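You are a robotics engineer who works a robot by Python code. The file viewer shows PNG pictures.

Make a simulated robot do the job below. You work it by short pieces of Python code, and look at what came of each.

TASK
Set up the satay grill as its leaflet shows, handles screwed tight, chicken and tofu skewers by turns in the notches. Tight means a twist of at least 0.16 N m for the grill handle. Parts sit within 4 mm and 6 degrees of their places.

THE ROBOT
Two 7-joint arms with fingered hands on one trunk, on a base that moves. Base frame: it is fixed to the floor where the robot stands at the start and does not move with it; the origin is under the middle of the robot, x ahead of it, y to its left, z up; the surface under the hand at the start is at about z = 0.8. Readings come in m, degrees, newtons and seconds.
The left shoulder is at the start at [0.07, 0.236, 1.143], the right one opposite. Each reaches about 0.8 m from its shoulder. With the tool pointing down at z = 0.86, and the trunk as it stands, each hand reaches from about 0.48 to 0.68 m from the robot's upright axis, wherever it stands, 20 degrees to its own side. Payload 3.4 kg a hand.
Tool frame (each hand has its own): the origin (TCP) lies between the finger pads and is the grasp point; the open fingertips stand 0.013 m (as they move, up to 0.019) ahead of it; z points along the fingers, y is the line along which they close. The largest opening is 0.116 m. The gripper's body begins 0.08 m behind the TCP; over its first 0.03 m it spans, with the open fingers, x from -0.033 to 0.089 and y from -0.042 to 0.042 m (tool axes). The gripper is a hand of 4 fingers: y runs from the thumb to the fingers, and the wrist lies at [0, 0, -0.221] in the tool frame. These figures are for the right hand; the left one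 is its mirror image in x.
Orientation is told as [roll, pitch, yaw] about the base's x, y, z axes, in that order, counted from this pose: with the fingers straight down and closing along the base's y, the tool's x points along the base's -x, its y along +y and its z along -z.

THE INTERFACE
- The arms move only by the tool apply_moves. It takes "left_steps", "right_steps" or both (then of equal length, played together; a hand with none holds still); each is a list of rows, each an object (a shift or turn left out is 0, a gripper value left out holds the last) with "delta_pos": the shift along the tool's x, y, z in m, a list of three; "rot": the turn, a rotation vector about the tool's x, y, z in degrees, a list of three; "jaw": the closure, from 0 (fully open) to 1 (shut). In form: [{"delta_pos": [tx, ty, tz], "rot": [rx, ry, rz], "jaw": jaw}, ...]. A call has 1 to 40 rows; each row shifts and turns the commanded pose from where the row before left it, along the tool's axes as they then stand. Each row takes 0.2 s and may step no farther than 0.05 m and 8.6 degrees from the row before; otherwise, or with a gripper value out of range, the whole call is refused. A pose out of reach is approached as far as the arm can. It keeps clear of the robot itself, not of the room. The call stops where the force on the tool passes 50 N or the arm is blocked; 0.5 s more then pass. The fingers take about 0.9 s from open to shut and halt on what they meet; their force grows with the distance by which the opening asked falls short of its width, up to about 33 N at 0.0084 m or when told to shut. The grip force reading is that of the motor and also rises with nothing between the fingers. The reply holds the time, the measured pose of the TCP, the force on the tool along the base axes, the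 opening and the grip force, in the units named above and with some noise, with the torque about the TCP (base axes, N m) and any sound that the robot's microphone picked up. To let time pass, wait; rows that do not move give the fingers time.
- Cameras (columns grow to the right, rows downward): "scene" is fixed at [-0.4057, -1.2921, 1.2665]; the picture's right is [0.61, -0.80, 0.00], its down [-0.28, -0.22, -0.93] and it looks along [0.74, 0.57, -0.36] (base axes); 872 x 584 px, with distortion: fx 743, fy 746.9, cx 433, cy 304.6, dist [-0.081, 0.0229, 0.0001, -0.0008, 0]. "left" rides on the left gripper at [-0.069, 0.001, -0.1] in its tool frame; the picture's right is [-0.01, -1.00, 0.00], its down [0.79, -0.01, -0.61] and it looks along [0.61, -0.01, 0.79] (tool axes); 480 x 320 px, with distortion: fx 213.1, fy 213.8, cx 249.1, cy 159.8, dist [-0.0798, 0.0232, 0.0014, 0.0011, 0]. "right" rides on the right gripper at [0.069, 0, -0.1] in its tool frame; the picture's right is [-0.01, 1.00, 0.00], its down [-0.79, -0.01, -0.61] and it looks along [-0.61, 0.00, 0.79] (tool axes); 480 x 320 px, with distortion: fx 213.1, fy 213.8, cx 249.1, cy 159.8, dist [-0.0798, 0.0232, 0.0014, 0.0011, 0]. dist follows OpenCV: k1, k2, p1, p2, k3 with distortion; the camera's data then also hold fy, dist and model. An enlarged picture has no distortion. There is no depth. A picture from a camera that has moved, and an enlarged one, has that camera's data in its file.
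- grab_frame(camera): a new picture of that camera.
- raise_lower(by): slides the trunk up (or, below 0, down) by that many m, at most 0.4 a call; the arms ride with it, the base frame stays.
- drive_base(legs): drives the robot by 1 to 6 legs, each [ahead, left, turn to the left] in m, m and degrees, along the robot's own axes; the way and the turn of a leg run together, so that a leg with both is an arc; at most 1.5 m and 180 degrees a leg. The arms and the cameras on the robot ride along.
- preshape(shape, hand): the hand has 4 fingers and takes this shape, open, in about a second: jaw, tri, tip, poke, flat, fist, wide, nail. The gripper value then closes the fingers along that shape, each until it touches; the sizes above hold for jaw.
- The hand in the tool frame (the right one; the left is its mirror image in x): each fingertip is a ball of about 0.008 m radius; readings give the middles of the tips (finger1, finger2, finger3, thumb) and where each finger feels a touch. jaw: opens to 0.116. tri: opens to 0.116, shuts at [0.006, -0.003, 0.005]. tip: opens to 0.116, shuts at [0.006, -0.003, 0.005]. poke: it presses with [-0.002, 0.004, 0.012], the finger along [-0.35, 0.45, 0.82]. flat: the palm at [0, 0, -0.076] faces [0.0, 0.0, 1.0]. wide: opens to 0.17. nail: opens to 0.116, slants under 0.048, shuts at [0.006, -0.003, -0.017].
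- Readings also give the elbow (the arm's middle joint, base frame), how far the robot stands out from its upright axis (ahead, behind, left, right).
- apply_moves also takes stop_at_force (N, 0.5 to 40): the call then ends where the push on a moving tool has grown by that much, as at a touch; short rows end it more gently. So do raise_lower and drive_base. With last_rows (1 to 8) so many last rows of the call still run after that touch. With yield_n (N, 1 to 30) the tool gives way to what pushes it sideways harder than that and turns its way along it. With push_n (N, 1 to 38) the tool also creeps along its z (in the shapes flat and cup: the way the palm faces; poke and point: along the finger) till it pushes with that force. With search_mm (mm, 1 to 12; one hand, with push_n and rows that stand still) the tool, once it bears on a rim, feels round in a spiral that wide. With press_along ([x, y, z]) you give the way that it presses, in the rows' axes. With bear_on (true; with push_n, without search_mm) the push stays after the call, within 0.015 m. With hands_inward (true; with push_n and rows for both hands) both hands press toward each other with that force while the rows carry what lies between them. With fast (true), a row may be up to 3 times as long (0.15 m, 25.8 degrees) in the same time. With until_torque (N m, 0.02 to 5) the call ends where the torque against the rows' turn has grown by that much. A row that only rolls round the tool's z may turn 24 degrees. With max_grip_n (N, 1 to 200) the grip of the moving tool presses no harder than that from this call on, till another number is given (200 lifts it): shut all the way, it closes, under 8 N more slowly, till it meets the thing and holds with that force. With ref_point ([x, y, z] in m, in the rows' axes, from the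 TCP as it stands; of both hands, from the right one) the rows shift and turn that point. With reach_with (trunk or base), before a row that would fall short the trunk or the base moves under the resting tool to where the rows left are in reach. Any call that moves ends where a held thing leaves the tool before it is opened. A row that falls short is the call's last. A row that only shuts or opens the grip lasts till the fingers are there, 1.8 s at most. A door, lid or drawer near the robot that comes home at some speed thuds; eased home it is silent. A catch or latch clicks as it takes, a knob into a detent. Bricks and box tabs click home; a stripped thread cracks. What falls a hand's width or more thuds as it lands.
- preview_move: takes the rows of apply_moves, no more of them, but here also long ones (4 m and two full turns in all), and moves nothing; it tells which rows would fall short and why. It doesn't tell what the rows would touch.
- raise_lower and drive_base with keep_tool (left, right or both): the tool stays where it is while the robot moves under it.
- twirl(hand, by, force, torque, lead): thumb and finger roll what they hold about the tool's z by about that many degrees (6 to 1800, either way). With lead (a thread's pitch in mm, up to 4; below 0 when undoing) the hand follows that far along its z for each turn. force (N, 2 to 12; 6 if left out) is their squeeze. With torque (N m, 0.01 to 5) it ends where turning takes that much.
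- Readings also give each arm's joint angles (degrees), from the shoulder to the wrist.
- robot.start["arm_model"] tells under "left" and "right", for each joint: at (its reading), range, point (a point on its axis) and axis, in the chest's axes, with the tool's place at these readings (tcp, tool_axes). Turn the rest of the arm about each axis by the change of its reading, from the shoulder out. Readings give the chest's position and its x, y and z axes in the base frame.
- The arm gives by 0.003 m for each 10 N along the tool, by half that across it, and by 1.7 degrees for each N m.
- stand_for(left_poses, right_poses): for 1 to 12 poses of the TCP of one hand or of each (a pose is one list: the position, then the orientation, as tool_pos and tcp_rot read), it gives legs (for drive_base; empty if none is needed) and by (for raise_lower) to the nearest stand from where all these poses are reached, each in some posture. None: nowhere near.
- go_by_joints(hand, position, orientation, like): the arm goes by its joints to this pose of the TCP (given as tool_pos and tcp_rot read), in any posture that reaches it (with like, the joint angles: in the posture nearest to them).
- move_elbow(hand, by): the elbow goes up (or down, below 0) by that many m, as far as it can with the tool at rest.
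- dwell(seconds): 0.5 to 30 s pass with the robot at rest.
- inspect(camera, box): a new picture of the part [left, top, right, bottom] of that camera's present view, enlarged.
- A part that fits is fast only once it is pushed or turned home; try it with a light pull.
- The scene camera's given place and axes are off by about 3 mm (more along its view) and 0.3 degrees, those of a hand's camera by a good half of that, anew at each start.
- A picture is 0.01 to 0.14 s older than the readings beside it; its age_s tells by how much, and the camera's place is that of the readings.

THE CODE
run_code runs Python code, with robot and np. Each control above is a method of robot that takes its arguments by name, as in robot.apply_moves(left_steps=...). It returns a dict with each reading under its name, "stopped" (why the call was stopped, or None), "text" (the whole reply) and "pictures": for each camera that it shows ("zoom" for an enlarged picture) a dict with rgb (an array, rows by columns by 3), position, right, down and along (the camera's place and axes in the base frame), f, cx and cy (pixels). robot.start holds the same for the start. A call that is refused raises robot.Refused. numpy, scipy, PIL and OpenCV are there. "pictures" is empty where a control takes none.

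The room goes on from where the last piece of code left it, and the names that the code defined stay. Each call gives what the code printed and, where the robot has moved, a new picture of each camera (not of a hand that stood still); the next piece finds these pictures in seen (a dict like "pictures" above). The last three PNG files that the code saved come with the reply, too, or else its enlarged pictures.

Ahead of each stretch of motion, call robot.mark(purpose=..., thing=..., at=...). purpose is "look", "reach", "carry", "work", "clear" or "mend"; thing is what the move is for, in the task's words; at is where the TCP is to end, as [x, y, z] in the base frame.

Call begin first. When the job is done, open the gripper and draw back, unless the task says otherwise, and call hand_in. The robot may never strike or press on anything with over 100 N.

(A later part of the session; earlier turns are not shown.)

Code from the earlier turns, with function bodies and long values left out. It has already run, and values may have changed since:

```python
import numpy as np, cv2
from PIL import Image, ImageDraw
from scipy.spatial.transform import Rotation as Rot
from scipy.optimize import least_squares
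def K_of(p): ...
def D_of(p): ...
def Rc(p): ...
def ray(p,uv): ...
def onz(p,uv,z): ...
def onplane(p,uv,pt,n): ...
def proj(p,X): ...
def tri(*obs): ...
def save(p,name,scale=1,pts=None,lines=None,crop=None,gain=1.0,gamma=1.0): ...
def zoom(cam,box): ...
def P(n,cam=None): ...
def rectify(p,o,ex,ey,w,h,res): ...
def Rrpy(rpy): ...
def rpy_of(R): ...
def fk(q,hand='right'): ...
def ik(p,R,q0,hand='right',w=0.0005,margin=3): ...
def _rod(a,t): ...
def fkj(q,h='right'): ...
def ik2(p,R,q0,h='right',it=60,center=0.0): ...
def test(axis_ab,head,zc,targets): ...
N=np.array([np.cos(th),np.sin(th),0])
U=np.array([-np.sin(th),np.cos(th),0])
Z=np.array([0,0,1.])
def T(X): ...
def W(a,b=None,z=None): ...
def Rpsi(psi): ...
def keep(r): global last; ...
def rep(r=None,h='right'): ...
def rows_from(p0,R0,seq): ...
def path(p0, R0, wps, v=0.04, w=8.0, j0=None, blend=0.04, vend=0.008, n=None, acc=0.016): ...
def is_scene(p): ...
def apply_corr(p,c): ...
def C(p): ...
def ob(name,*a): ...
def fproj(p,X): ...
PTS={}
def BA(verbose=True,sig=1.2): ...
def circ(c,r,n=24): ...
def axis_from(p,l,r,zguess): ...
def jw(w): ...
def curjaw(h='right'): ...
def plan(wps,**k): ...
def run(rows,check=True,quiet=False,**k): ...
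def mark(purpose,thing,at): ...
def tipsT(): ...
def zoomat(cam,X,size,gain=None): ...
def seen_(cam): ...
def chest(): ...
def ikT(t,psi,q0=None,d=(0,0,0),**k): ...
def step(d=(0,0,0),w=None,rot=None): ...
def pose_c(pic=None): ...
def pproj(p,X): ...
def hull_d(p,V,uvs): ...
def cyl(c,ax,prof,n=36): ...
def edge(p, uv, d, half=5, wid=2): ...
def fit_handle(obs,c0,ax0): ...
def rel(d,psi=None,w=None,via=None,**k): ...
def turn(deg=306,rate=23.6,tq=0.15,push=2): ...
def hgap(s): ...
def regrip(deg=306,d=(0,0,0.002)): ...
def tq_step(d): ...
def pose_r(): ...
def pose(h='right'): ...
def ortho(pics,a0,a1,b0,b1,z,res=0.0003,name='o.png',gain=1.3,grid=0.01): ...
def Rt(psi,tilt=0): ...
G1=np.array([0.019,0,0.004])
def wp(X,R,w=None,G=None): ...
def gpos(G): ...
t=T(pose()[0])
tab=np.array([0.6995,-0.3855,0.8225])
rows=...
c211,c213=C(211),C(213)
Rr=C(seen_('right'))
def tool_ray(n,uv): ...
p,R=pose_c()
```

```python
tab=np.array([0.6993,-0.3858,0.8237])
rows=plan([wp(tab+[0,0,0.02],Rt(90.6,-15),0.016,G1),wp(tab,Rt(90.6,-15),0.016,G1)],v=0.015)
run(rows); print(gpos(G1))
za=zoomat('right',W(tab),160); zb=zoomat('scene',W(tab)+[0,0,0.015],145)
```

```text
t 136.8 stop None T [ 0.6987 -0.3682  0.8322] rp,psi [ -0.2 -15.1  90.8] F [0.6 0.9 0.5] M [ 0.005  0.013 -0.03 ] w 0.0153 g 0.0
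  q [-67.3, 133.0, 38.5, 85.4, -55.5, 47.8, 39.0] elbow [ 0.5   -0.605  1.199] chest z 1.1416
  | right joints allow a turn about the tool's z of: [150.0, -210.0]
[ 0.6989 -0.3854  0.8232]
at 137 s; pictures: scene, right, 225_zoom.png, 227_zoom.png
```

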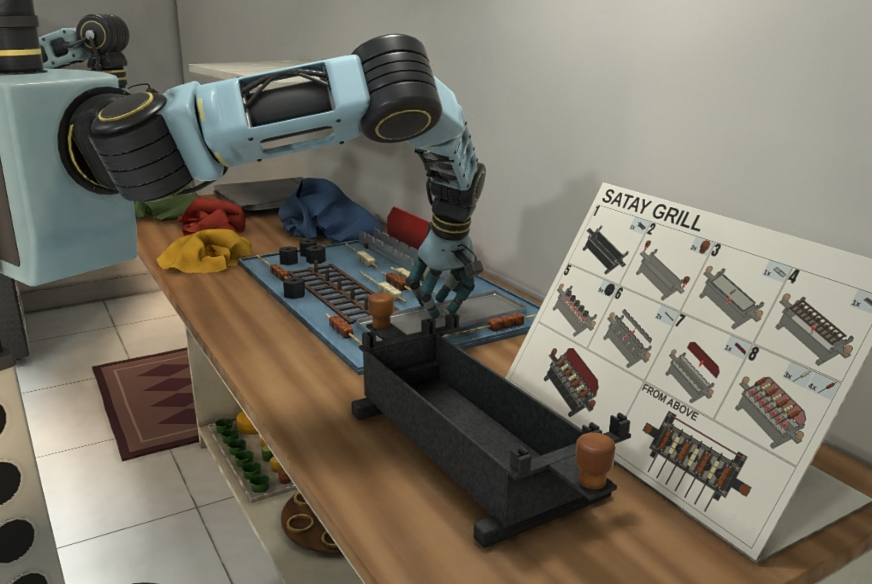

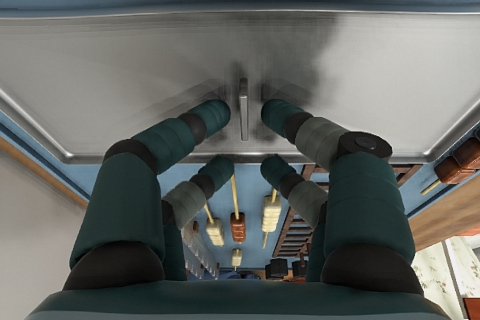

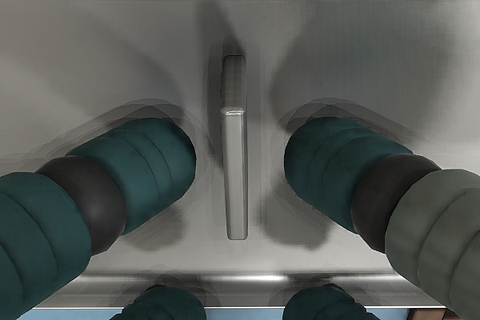

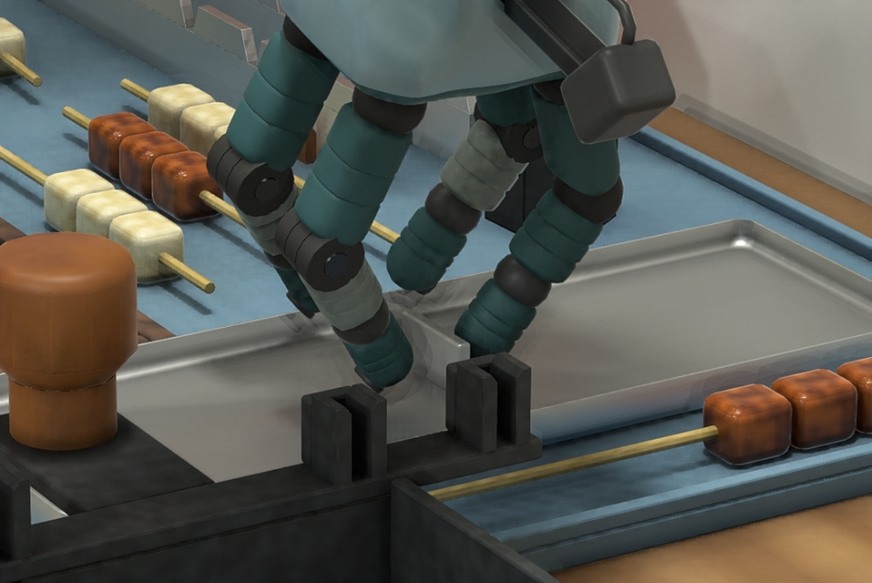

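```python
run([step((0.0008,0,0),0.009),{'jaw':1.0},{}],check=False,max_grip_n=20); print(last['right_fingertips'])
za=zoomat('right',W(tab),160)
```

```text
t 138.1 stop None T [ 0.7008 -0.3692  0.8321] rp,psi [ -0.2 -15.2  90.8] F [ 0.3 -0.2 -0.5] M [0.041 0.006 0.02 ] w 0.0091 g 19.9
  q [-67.3, 133.1, 38.3, 85.1, -55.1, 47.8, 38.8] elbow [ 0.499 -0.606  1.196] chest z 1.1416
  | right_touch: [[0.0188, 0.0014, 0.0019], -, -, [0.0186, -0.0033, 0.0024]]
  | right joints allow a turn about the tool's z of: [150.0, -210.0]
[[0.0188, 0.006, 0.0016], [-0.019, 0.0056, 0.0016], [-0.0193, -0.005, 0.0018], [0.0191, -0.0086, 0.0013]]
at 138 s; pictures: scene, right, 232_zoom.png
```

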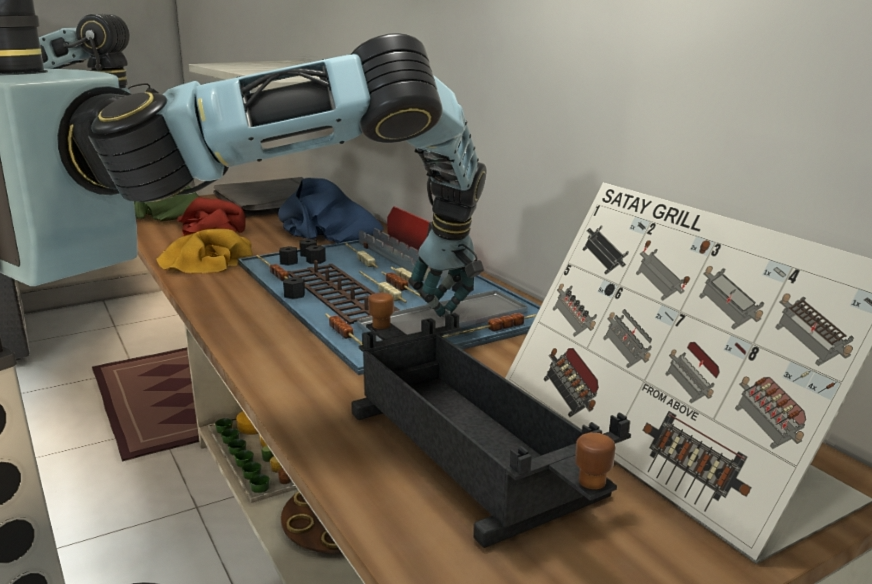

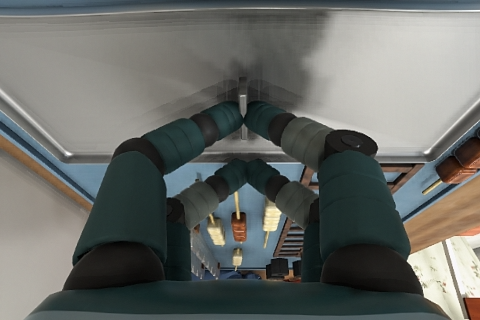

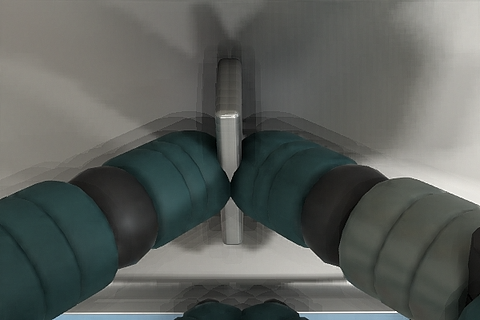

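```python
mark('carry','tray',(0.5217,-0.73,0.84))
run(rel((-0.003,0,0.06),v=0.02,acc=0.008)); print(last['right_fingertips'])
za=zoomat('right',W(tab)+[0,0,0.06],160); zb=zoomat('scene',W(tab)+[0,0,0.06],220)
```

```text
t 139.7 stop None T [ 0.6974 -0.3704  0.8924] rp,psi [ -0.2 -15.2  90.8] F [-0.1  0.9 -1.7] M [0.072 0.008 0.   ] w 0.0086 g 20.1
  q [-57.9, 131.2, 37.5, 88.9, -54.4, 54.3, 40.8] elbow [ 0.488 -0.619  1.226] chest z 1.1416
  | right_touch: [[0.0187, 0.0012, 0.0018], -, -, [0.0194, -0.003, 0.0019]]
  | right joints allow a turn about the tool's z of: [140.0, -210.0]
[[0.0188, 0.006, 0.0016], [-0.019, 0.0056, 0.0016], [-0.0193, -0.005, 0.0018], [0.0191, -0.0086, 0.0013]]
at 140 s; pictures: scene, right, 239_zoom.png, 241_zoom.png
```

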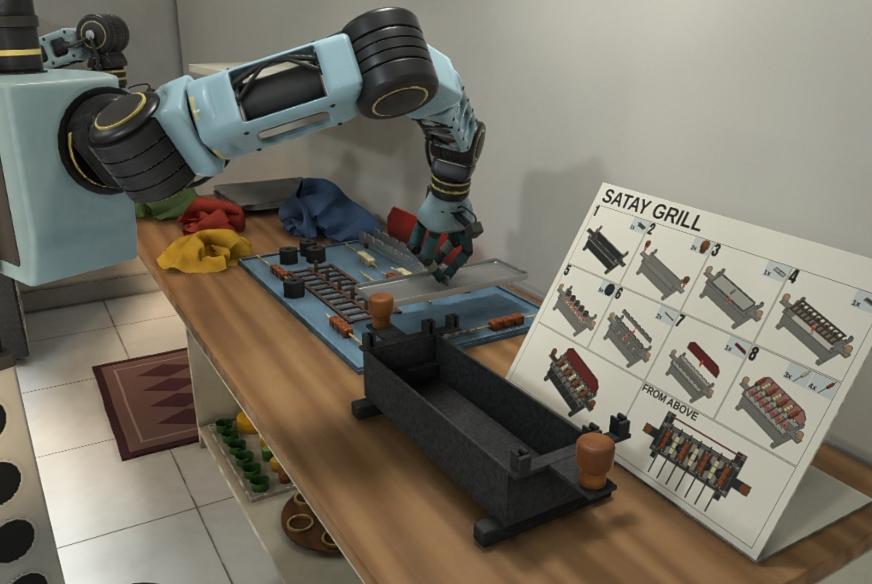

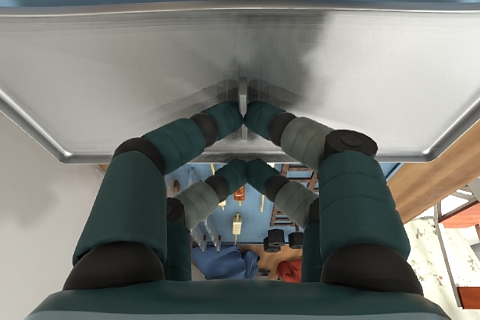

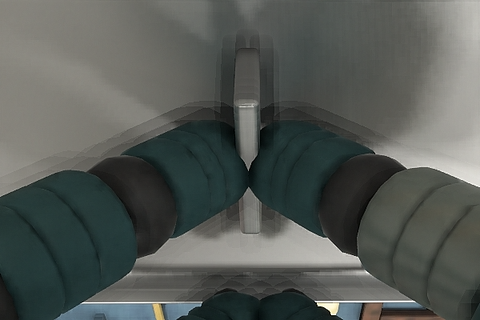

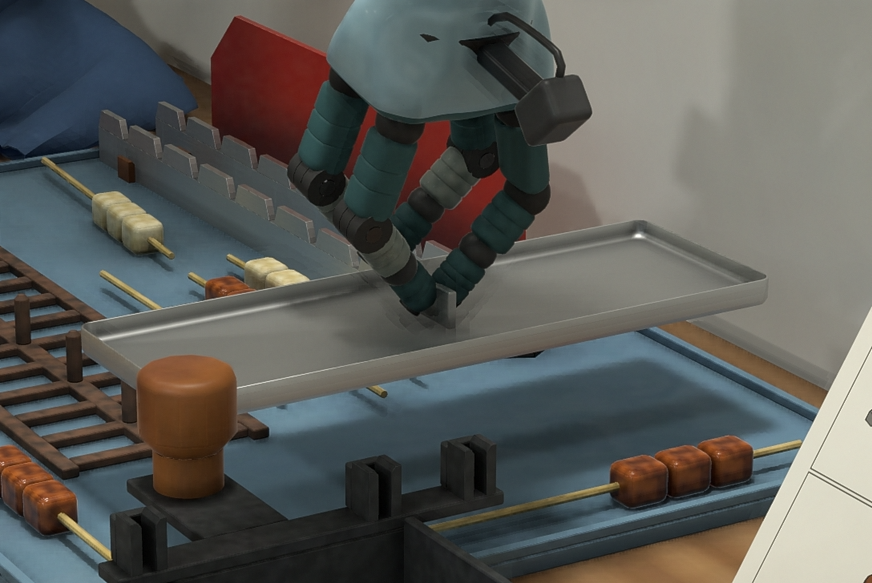

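```python
Gc=(PTS['studLb']+PTS['studRb'])/2; Gc[2]=0
gU=PTS['studLb']-PTS['studRb']; gU[2]=0; gU/=np.linalg.norm(gU); gN=np.cross(gU,Z)
GPSI=np.degrees(np.arctan2(gN@U,gN@N)); print(T(Gc),GPSI)
def GW(n,u=None,z=None):
    if u is None: n,u,z=n
    return Gc+n*gN+u*gU+z*Z
def TG(X): X=np.array(X)-Gc; return np.array([X@gN,X@gU,X@Z]).T
def orthoG(pics,n0,n1,u0,u1,z,res=0.0002,name='o.png',gain=1.8,grid=0.01):
    w=int((u1-u0)/res);h=int((n1-n0)/res);ims=[]
    for p in pics:
        im=rectify(p,GW(n1,u1,z),-gU,-gN,w,h,res); im=Image.fromarray(np.clip(im*gain,0,255).astype(np.uint8));d=ImageDraw.Draw(im)
        for b in np.arange(np.ceil(u0/grid),u1/grid)*grid:
            x=(u1-b)/res;d.line([x,0,x,8],fill=(0,255,0));d.text((x-10,10),'%d'%round(b*1000),fill=(0,255,0))
        for a in np.arange(np.ceil(n0/grid),n1/grid)*grid:
            y=(n1-a)/res;d.line([0,y,8,y],fill=(0,255,0));d.text((10,y-5),'%d'%round(a*1000),fill=(0,255,0))
        ims.append(np.array(im))
    Image.fromarray(np.concatenate(ims,1 if w<h else 0)).save(name)
    print(name,'u=%.4f-%.5f*x, n=%.4f-%.5f*y'%(u1,res,n1,res),'size',w,h)
orthoG([C(154),C(201),C(178),C(179)],-0.06,0.1,-0.18,-0.12,0.8856,name='o1.png')
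orthoG([C(146),C(120),C(73),C(10)],-0.06,0.1,0.12,0.18,0.8856,name='o2.png')
```

```text
[ 0.5217 -0.7315  0.    ] 0.5793659910485744
o1.png u=-0.1200-0.00020*x, n=0.1000-0.00020*y size 300 800
o2.png u=0.1800-0.00020*x, n=0.1000-0.00020*y size 300 800
at 140 s; pictures: o1.png, o2.png
```

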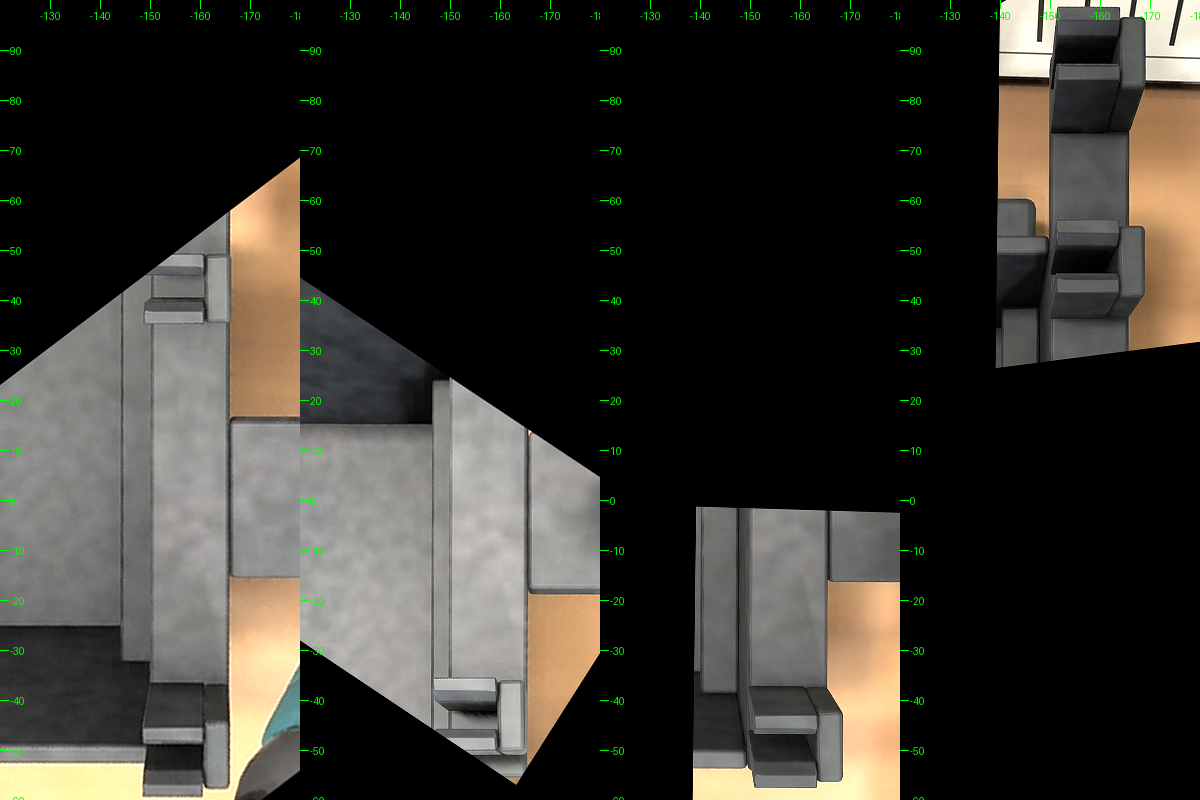

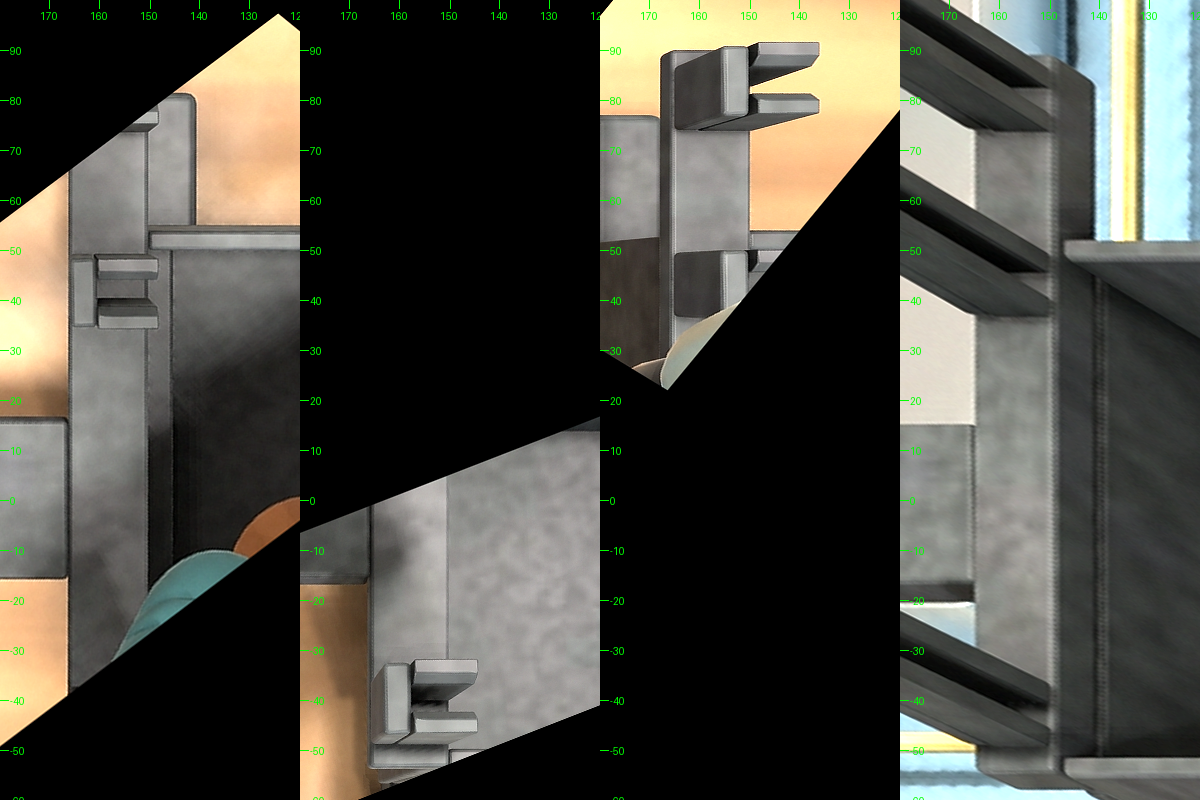

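```python
c10=C(10)
for uv in [(660,421),(660,497),(641,410),(646,277)]: print(TG(onplane(c10,uv,GW(0.05,0,0),gN)))
c154=C(154)
print('154 ledge corner',TG(onplane(c154,(160,218),GW(-0.05,0,0),gN)),TG(onplane(c154,(166,199),GW(-0.05,0,0),gN)))
print('bracket top',TG(onplane(c10,(570,203),GW(0.0367,0,0),gN)),TG(onplane(c10,(612,279),GW(0.0367,0,0),gN)))
def box(c,R,h):
    s=np.array([[x,y,z] for x in(-1,1) for y in(-1,1) for z in (-1,1)]);return np.array(c)+(s*h)@R.T
def boxlines(c,R,h):
    V=box(c,R,h);return [V[[0,2,6,4,0]],V[[1,3,7,5,1]],V[[0,1]],V[[2,3]],V[[4,5]],V[[6,7]]]
def rrect(hx,hy,r,z,n=6):
    o=[]
    for sx,sy,a in((1,1,0),(-1,1,90),(-1,-1,180),(1,-1,270)):
        for t in np.radians(np.linspace(a,a+90,n)): o.append([sx*(hx-r)+r*np.cos(t),sy*(hy-r)+r*np.sin(t),z])
    return np.array(o+[o[0]])
TRAY=[rrect(.047,.136,.005,0.012),rrect(.047,.136,.005,0.002)]  # x across, y along; z from bottom
def frame(psi): return Rot.from_euler('z',-22.5+psi,degrees=True).as_matrix()
p,R=pose_c(); c241=C(241); Rr=C(seen_('right'))
def fit_pose(parts,obs,c0,R0_,prior=(0.005,0.06)):
    # parts: dict name->vertices (object frame); obs: (pic,name,uvs)
    def f(x):
        Rm=Rot.from_rotvec(x[3:]).as_matrix()@R0_;res=[]
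        for pic,nm,uvs in obs: res+=list(hull_d(pic,c0+x[:3]+parts[nm]@Rm.T,uvs))
        return np.r_[res,x[:3]/prior[0],x[3:]/prior[1]]
    s=least_squares(f,np.zeros(6),x_scale=[.001]*3+[.02]*3,loss='soft_l1')
    sd=np.sqrt(np.diag(np.linalg.inv(s.jac.T@s.jac)))
    print('res',s.fun[:-6].round(1),'sd',(sd[:3]*1000).round(2),np.degrees(sd[3:]).round(2))
    return c0+s.x[:3],Rot.from_rotvec(s.x[3:]).as_matrix()@R0_
def ang(Rm,ref): return np.degrees(Rot.from_matrix(ref.T@Rm).as_rotvec()).round(2)
c0=W(0.6963,-0.387,0.8695);Rm=frame(90.6)
save(c241,'a.png',1,lines=[c0+L@Rm.T for L in TRAY]); save(Rr,'b.png',2,lines=[c0+L@Rm.T for L in TRAY])
```

```text
[0.05   0.1413 0.8459]
[0.05   0.141  0.8241]
[0.05   0.1509 0.8451]
[0.05   0.1487 0.8837]
154 ledge corner [-0.05   -0.1411  0.8447] [-0.05   -0.1376  0.8233]
bracket top [0.0367 0.1647 0.9013] [0.0367 0.1433 0.8881]
at 140 s; pictures: a.png, b.png
```

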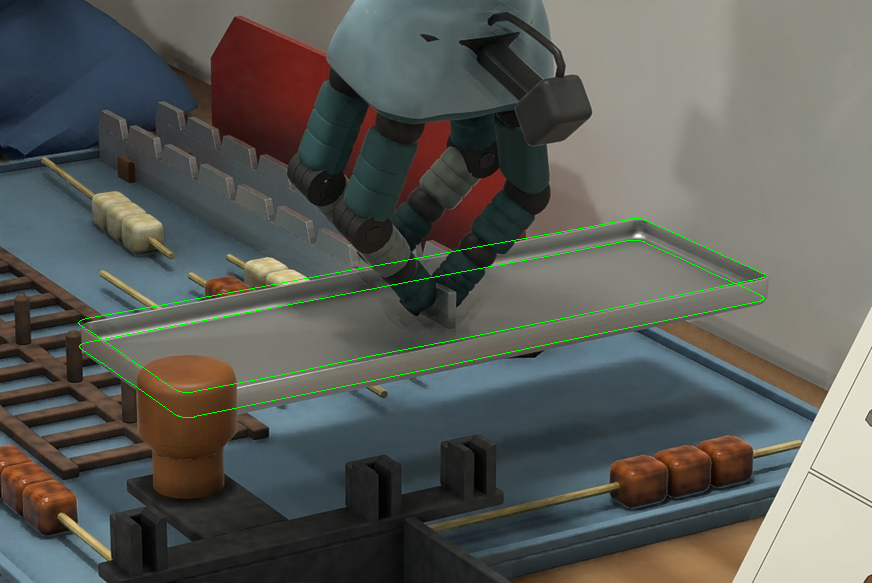

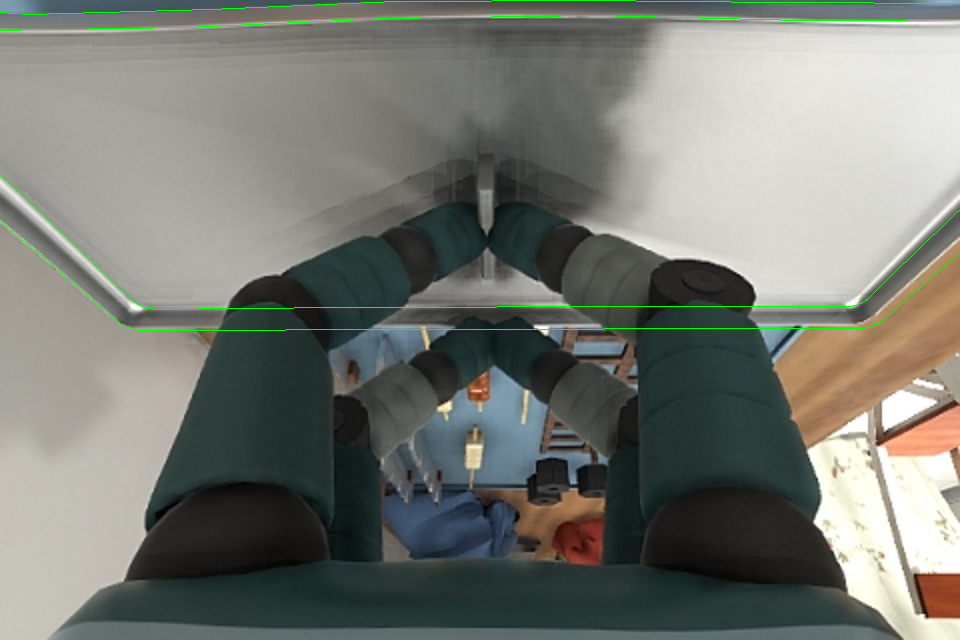

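```python
def grasped(c,Rm):
    p,R=pose_c(); return R.T@(c-p),R.T@Rm
def owp(X,Rm,held,w=None):
    # waypoint for the held object's pose; X in table coords
    g,Rg=held; R=Rm@Rg.T; return (np.array(X,float)-T(R@g),R,w)
def onow(held):
    p,R=pose(); return p+R@held[0],R@held[1]
held=grasped(W(0.6969,-0.3875,0.8695),frame(90.65))
gc=T(Gc)
rows=plan([owp((0.685,-0.40,0.95),frame(93),held),owp((0.60,-0.57,0.955),frame(138),held),owp((gc[0],gc[1],0.95),frame(180+GPSI),held),owp((gc[0],gc[1],0.892),frame(180+GPSI),held)],blend=0.035,w=7,v=0.035)
print(len(rows)); run(rows)
c,Rm=onow(held); print(TG(c),ang(Rm,frame(180+GPSI)))
zb=zoomat('scene',GW(0,0,0.89),300); Rr=C(seen_('right'))
BOX=[np.array([GW(n,u,0.8816) for n,u in((.05,.15),(.05,-.15),(-.05,-.15),(-.05,.15),(.05,.15))])]
save(zb,'a.png',1,lines=[c+L@Rm.T for L in TRAY[:1]]+BOX); save(Rr,'b.png',2,lines=[c+L@Rm.T for L in TRAY[:1]]+BOX)
```

```text
19
t 144.5 stop None T [ 0.5023 -0.732   0.9156] rp,psi [   0.2  -15.6 -179.5] F [ 0.4  0.4 -2.9] M [ 0.035  0.047 -0.01 ] w 0.0086 g 20.4
  q [37.1, 123.2, -61.6, 108.6, -66.9, 80.2, -80.5] elbow [ 0.281 -0.755  1.251] chest z 1.1387
  | right_touch: [[0.0194, 0.0004, 0.0018], -, -, [0.0194, -0.0024, 0.0027]]
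  | right joints allow a turn about the tool's z of: [280.0, -90.0]
[-0.0003  0.0001  0.8942] [ 0.49 -0.46 -0.05]
at 145 s; pictures: scene, right, a.png, b.png
```

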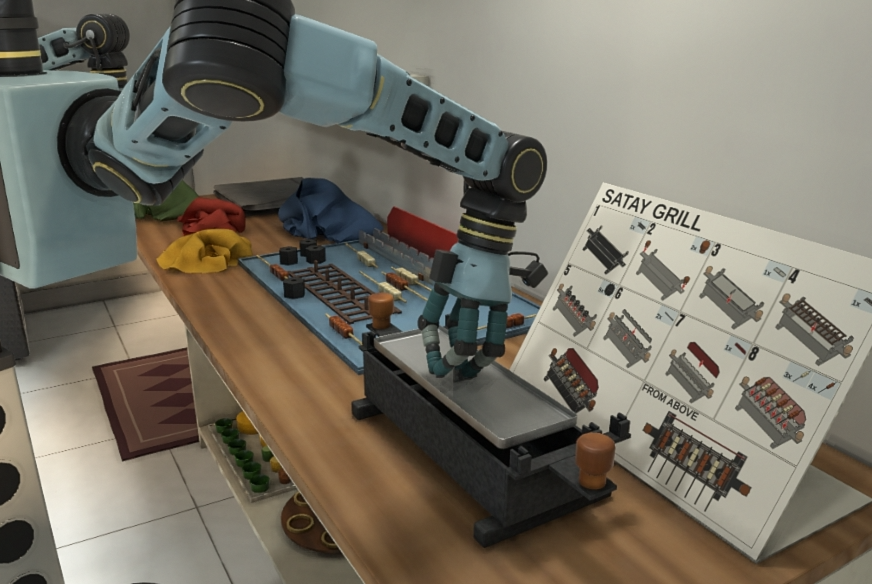

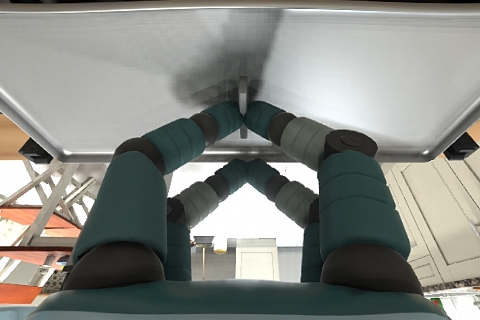

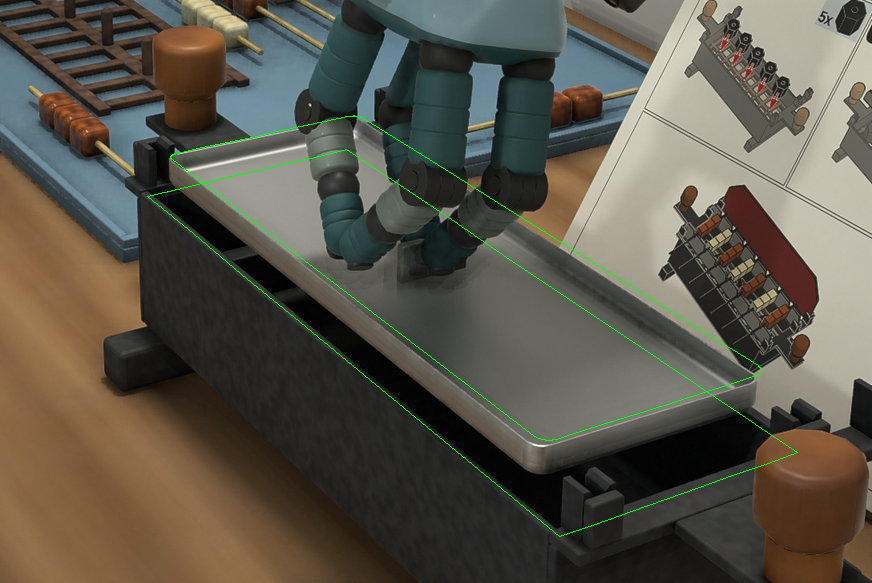

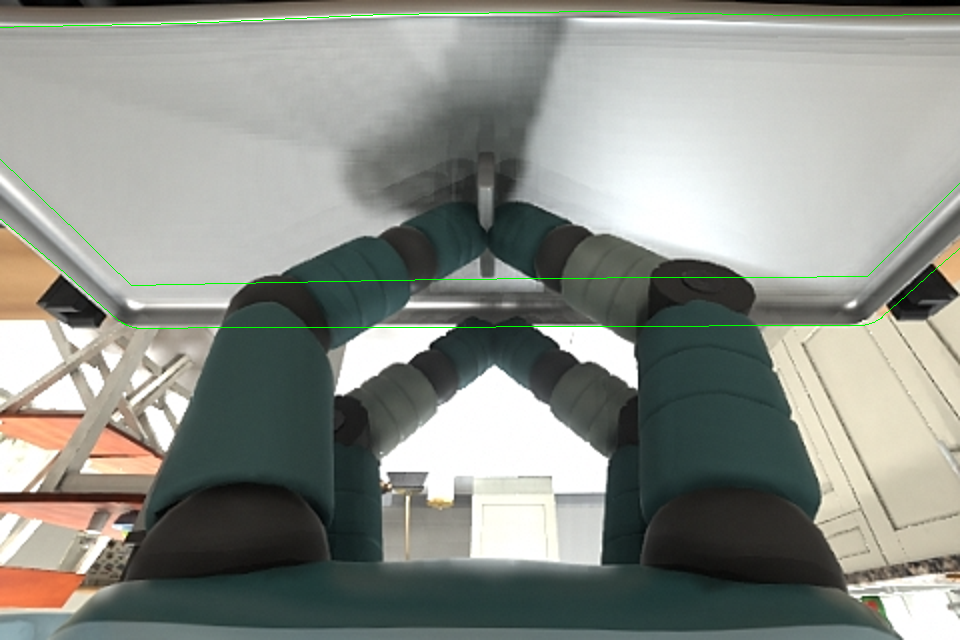

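```python
rows=plan([owp((gc[0]+0.0004,gc[1],0.875),frame(180+GPSI),held),owp((gc[0]+0.0004,gc[1],0.820),frame(180+GPSI),held)],v=0.005,vend=0.002,acc=0.004)
run(rows,stop_at_force=4)
c,Rm=onow(held); print(TG(c),ang(Rm,frame(180+GPSI)))
zb=zoomat('scene',GW(0,0,0.87),300); Rr=C(seen_('right'))
save(zb,'a.png',1,gain=1.5); save(Rr,'b.png',2,lines=[c+L@Rm.T for L in TRAY[:1]]+BOX,gain=1.3)
```

```text
t 148.3 stop stopped in row 16 (right hand): the force on the tool changed by as much as was asked; the commanded pose now lies on the row's line, as far along as the tool got T [ 0.5051 -0.7306  0.8469] rp,psi [  -0.4  -14.7 -179.4] F [ 0.4 -0.2 -0.4] M [ 0.028  0.011 -0.03 ] w 0.0086 g 19.4
  q [34.2, 116.7, -68.2, 106.4, -70.8, 70.2, -79.8] elbow [ 0.307 -0.76   1.224] chest z 1.1387
  | right_touch: [[0.0192, 0.0007, 0.0024], -, -, [0.0197, -0.0022, 0.0019]]
  | right joints allow a turn about the tool's z of: [290.0, -90.0]
  | stopped in row 16 (right hand): the force on the tool changed by as much as was asked; the commanded pose now lies on the row's line, as far along as the tool got
[0.0021 0.0009 0.8257] [-0.16  0.31 -0.07]
at 148 s; pictures: scene, right, a.png, b.png
```

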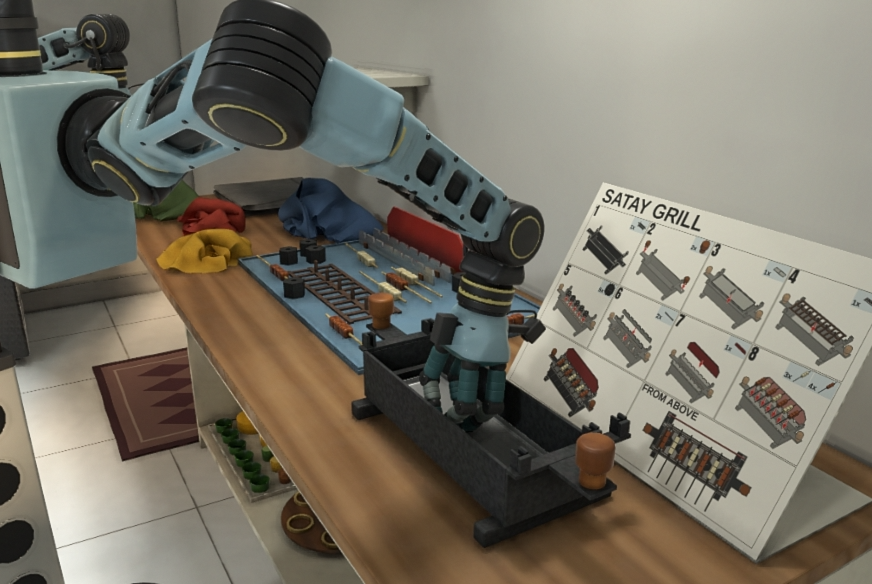

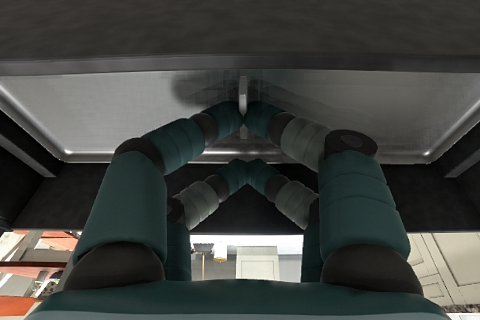

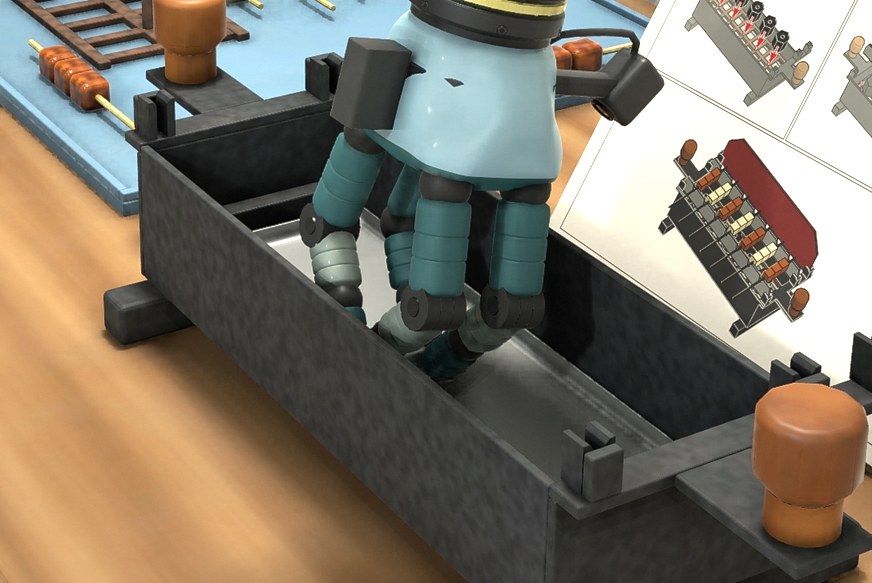

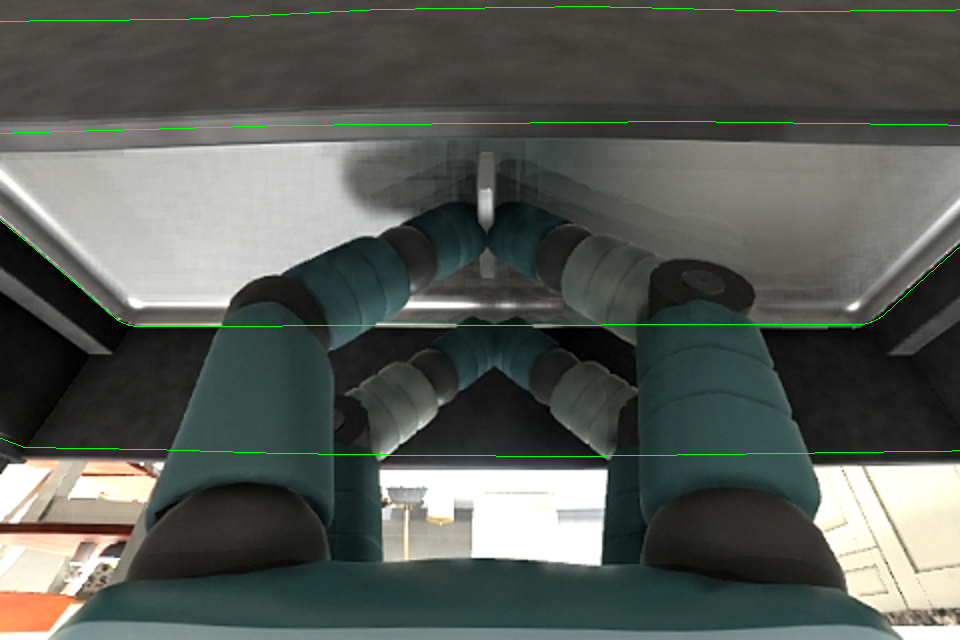

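```python
run([step((-0.0013,-0.0004,0)),{}],check=False,quiet=True)
t=T(pose()[0]); mark('clear','tray',(t[0],t[1],0.975))
run([{'jaw':jw(0.02)}]+rel((0,0,0.13),v=0.04),check=False)
Rr=C(seen_('right'))
TL=[GW(0,0,0.8245)+L@frame(GPSI).T for L in TRAY[:1]]
save(Rr,'b.png',2,lines=TL+BOX,gain=1.3)
c139,c43=C(139),C(43)
print('peg3',T(tri((c139,(222,279)),(c43,(569,273)))[0]))
for uv in [(427,174),(496,222),(569,273),(647,328),(731,387)]: print(T(onz(c43,uv,0.8358)))
```

```text
t 151.7 stop None T [ 0.5007 -0.7327  0.9774] rp,psi [  -0.4  -14.7 -179.4] F [-0.2  0.7  0. ] M [ 0.005  0.013 -0.01 ] w 0.0206 g 0.1
  q [38.2, 128.9, -55.3, 108.3, -61.6, 87.3, -83.1] elbow [ 0.258 -0.744  1.271] chest z 1.1387
  | right joints allow a turn about the tool's z of: [270.0, -90.0]
peg3 [ 0.5793 -0.2498  0.8641]
[ 0.6048 -0.0665  0.8358]
[ 0.6052 -0.1227  0.8358]
[ 0.6055 -0.1786  0.8358]
[ 0.6056 -0.2348  0.8358]
[ 0.6058 -0.2911  0.8358]
at 152 s; pictures: scene, right, b.png
```

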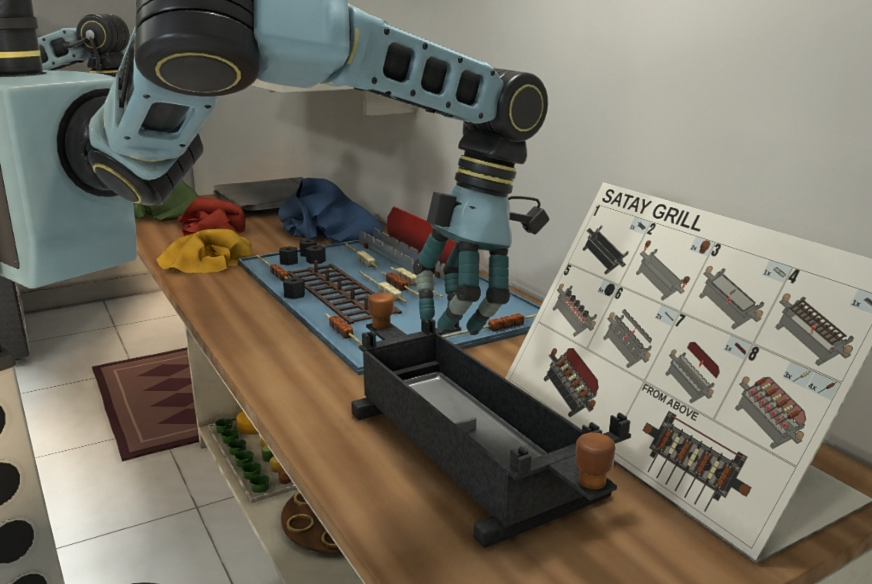

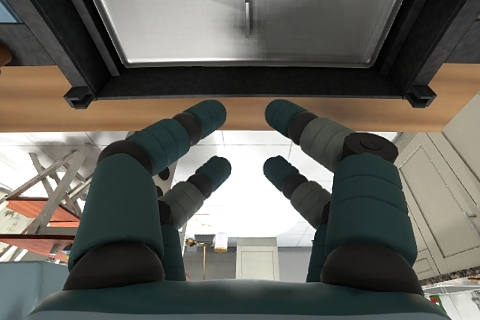

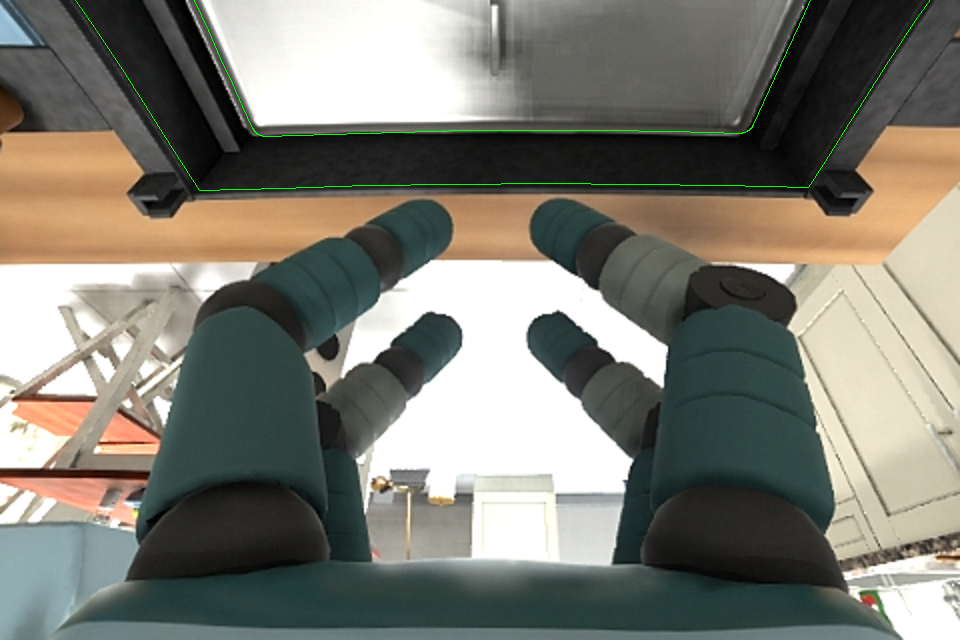

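```python
def ikR(tt,R,q0,d=(0,0,0),**k):
    o,Rb=chest(); o=o+W(d)
    return ik2(Rb.T@(W(tt)-o),Rb.T@R,q0,**k)
def simj(q0,q1,n=11):
    o,Rb=chest()
    for s in np.linspace(0,1,n):
        p,R,ps,_=fkj(np.array(q0)*(1-s)+np.array(q1)*s)
        print(T(o+Rb@p).round(3),'tilt',round(float(np.degrees(np.arccos(-(Rb@R)[2,2])))),'wrist',T(o+Rb@ps[5]).round(3),'elbow',T(o+Rb@ps[3]).round(3))
tt,Rg,_=wp((0.6055,-0.1786,0.91),Rt(180.4,-15),G=G1)
q1,e,mg=ikR(tt,Rg,[84,28,-90,93,-90,88,0],center=0.1);print(q1.round(),e,mg)
simj(last['right_joint angles'],q1)
```

```text
[ 93.  18. -97.  66. -70.  91. -20.] 2.0872071031032872e-16 23.95171431930754
[ 0.497 -0.731  0.978] tilt 15 wrist [ 0.553 -0.732  1.192] elbow [ 0.259 -0.746  1.27 ]
[ 0.522 -0.698  0.939] tilt 17 wrist [ 0.58  -0.727  1.151] elbow [ 0.287 -0.763  1.226]
[ 0.547 -0.654  0.906] tilt 22 wrist [ 0.611 -0.705  1.112] elbow [ 0.321 -0.766  1.184]
[ 0.57  -0.6    0.882] tilt 26 wrist [ 0.642 -0.666  1.081] elbow [ 0.359 -0.756  1.149]
[ 0.59  -0.54   0.866] tilt 29 wrist [ 0.671 -0.613  1.059] elbow [ 0.398 -0.734  1.121]
[ 0.605 -0.475  0.86 ] tilt 31 wrist [ 0.694 -0.548  1.049] elbow [ 0.436 -0.702  1.103]
[ 0.613 -0.41   0.861] tilt 32 wrist [ 0.708 -0.476  1.05 ] elbow [ 0.47  -0.66   1.095]
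[ 0.615 -0.346  0.869] tilt 30 wrist [ 0.712 -0.399  1.061] elbow [ 0.497 -0.612  1.098]
[ 0.611 -0.285  0.883] tilt 26 wrist [ 0.703 -0.322  1.081] elbow [ 0.515 -0.56   1.11 ]
[ 0.602 -0.229  0.9  ] tilt 21 wrist [ 0.68  -0.247  1.106] elbow [ 0.522 -0.507  1.129]
[ 0.588 -0.179  0.919] tilt 15 wrist [ 0.646 -0.178  1.133] elbow [ 0.517 -0.454  1.152]
at 152 s; pictures: none, as the robot has not moved
```

```python
peg=np.array([0.6055,-0.1786,0.826])
Rg=Rt(180.4,-15)
rows=plan([wp((0.55,-0.50,0.975),Rg,0.024,G1),wp(peg+[0,-0.03,0.10],Rg,0.024,G1),wp(peg+[0,0,0.05],Rg,0.024,G1)],blend=0.06)
print(len(rows),robot.preview_move(right_steps=rows)['text'])
rows2=rows+[{'delta_pos':(Rg.T@W(0,0,-0.05)).tolist()}]
print(robot.preview_move(right_steps=rows2)['text'])
```

```text
18 right hand would fall short: row 14, 15, 16, 17, 18 (row 14: joint 1, 2 at its end (1 is at the shoulder); short by 0.023 m and 0.0 degrees; another posture of the arm reaches the last pose; with reach_with the robot looks for a place from which the rows are in reach)
right fingertips at the last pose, as now bent (base frame): [[0.484, -0.414, 0.877], [0.45, -0.4, 0.887], [0.464, -0.366, 0.886], [0.498, -0.38, 0.877]]
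right hand would fall short: row 14, 15, 16, 17, 18, 19 (row 14: joint 1, 2 at its end (1 is at the shoulder); short by 0.023 m and 0.0 degrees; another posture of the arm reaches the last pose; with reach_with the robot looks for a place from which the rows are in reach)
right fingertips at the last pose, as now bent (base frame): [[0.484, -0.414, 0.827], [0.45, -0.4, 0.837], [0.463, -0.366, 0.836], [0.498, -0.38, 0.827]]
at 152 s; pictures: scene
```

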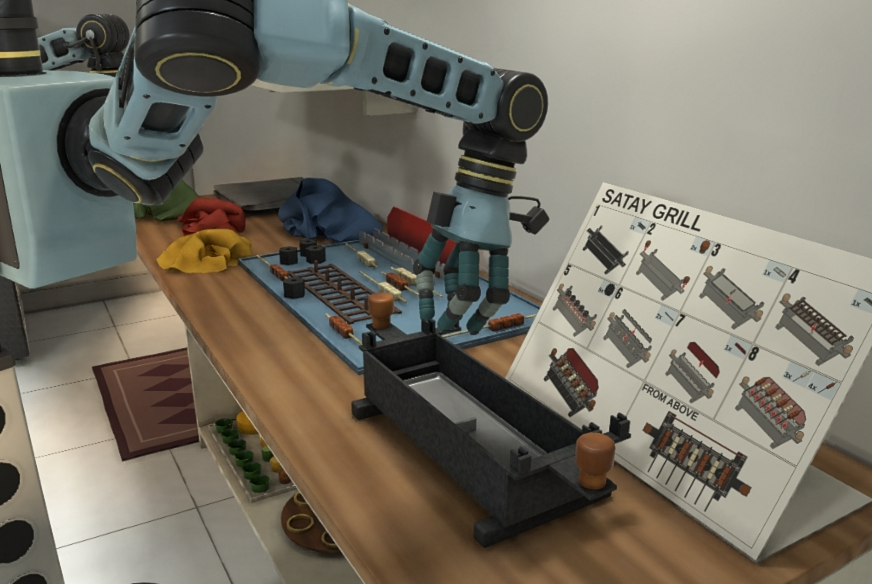

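```python
def pvw(rows):
    t=robot.preview_move(right_steps=rows)['text'].splitlines()[0]; return t[:150]
for nm,wps in {
 'upright':[wp((0.53,-0.60,0.96),Rt(180,0),0.024),wp((0.56,-0.42,0.95),Rt(180,0),0.024),wp(peg+[0,-0.03,0.09],Rg,0.024,G1),wp(peg,Rg,0.024,G1)],
 'near':[wp((0.46,-0.62,0.96),Rt(180,0),0.024),wp((0.48,-0.42,0.94),Rt(180,0),0.024),wp(peg+[0,-0.03,0.09],Rg,0.024,G1),wp(peg,Rg,0.024,G1)],
 'far':[wp((0.62,-0.62,0.96),Rt(180,0),0.024),wp((0.65,-0.42,0.93),Rt(180,0),0.024),wp(peg+[0,-0.03,0.09],Rg,0.024,G1),wp(peg,Rg,0.024,G1)],
 'psi90':[wp((0.55,-0.60,0.96),Rt(150,0),0.024),wp((0.58,-0.42,0.95),Rt(110,0),0.024),wp(peg+[0,-0.03,0.09],Rt(90,-15),0.024,G1),wp(peg,Rt(90,-15),0.024,G1)],
 'psi0':[wp((0.55,-0.60,0.96),Rt(120,-15),0.024),wp((0.58,-0.42,0.95),Rt(60,-15),0.024),wp(peg+[0,-0.03,0.09],Rt(0,-15),0.024,G1),wp(peg,Rt(0,-15),0.024,G1)],
 'rev':[wp((0.60,-0.62,0.96),Rt(180,15),0.024),wp((0.62,-0.42,0.95),Rt(180,15),0.024),wp(peg+[0,-0.03,0.09],Rg,0.024,G1),wp(peg,Rg,0.024,G1)],
 }.items():
    rows=plan(wps,blend=0.06); print(nm,len(rows),pvw(rows))
```

```text
upright 19 every row is in reach
near 19 right hand would fall short: row 6, 7 (row 6: joint 4 at its end (1 is at the shoulder); short by 0.039 m and 0.0 degrees; another posture of the arm 
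far 20 every row is in reach
psi90 20 every row is in reach
psi0 28 every row is in reach
rev 20 every row is in reach
at 152 s; pictures: scene
```

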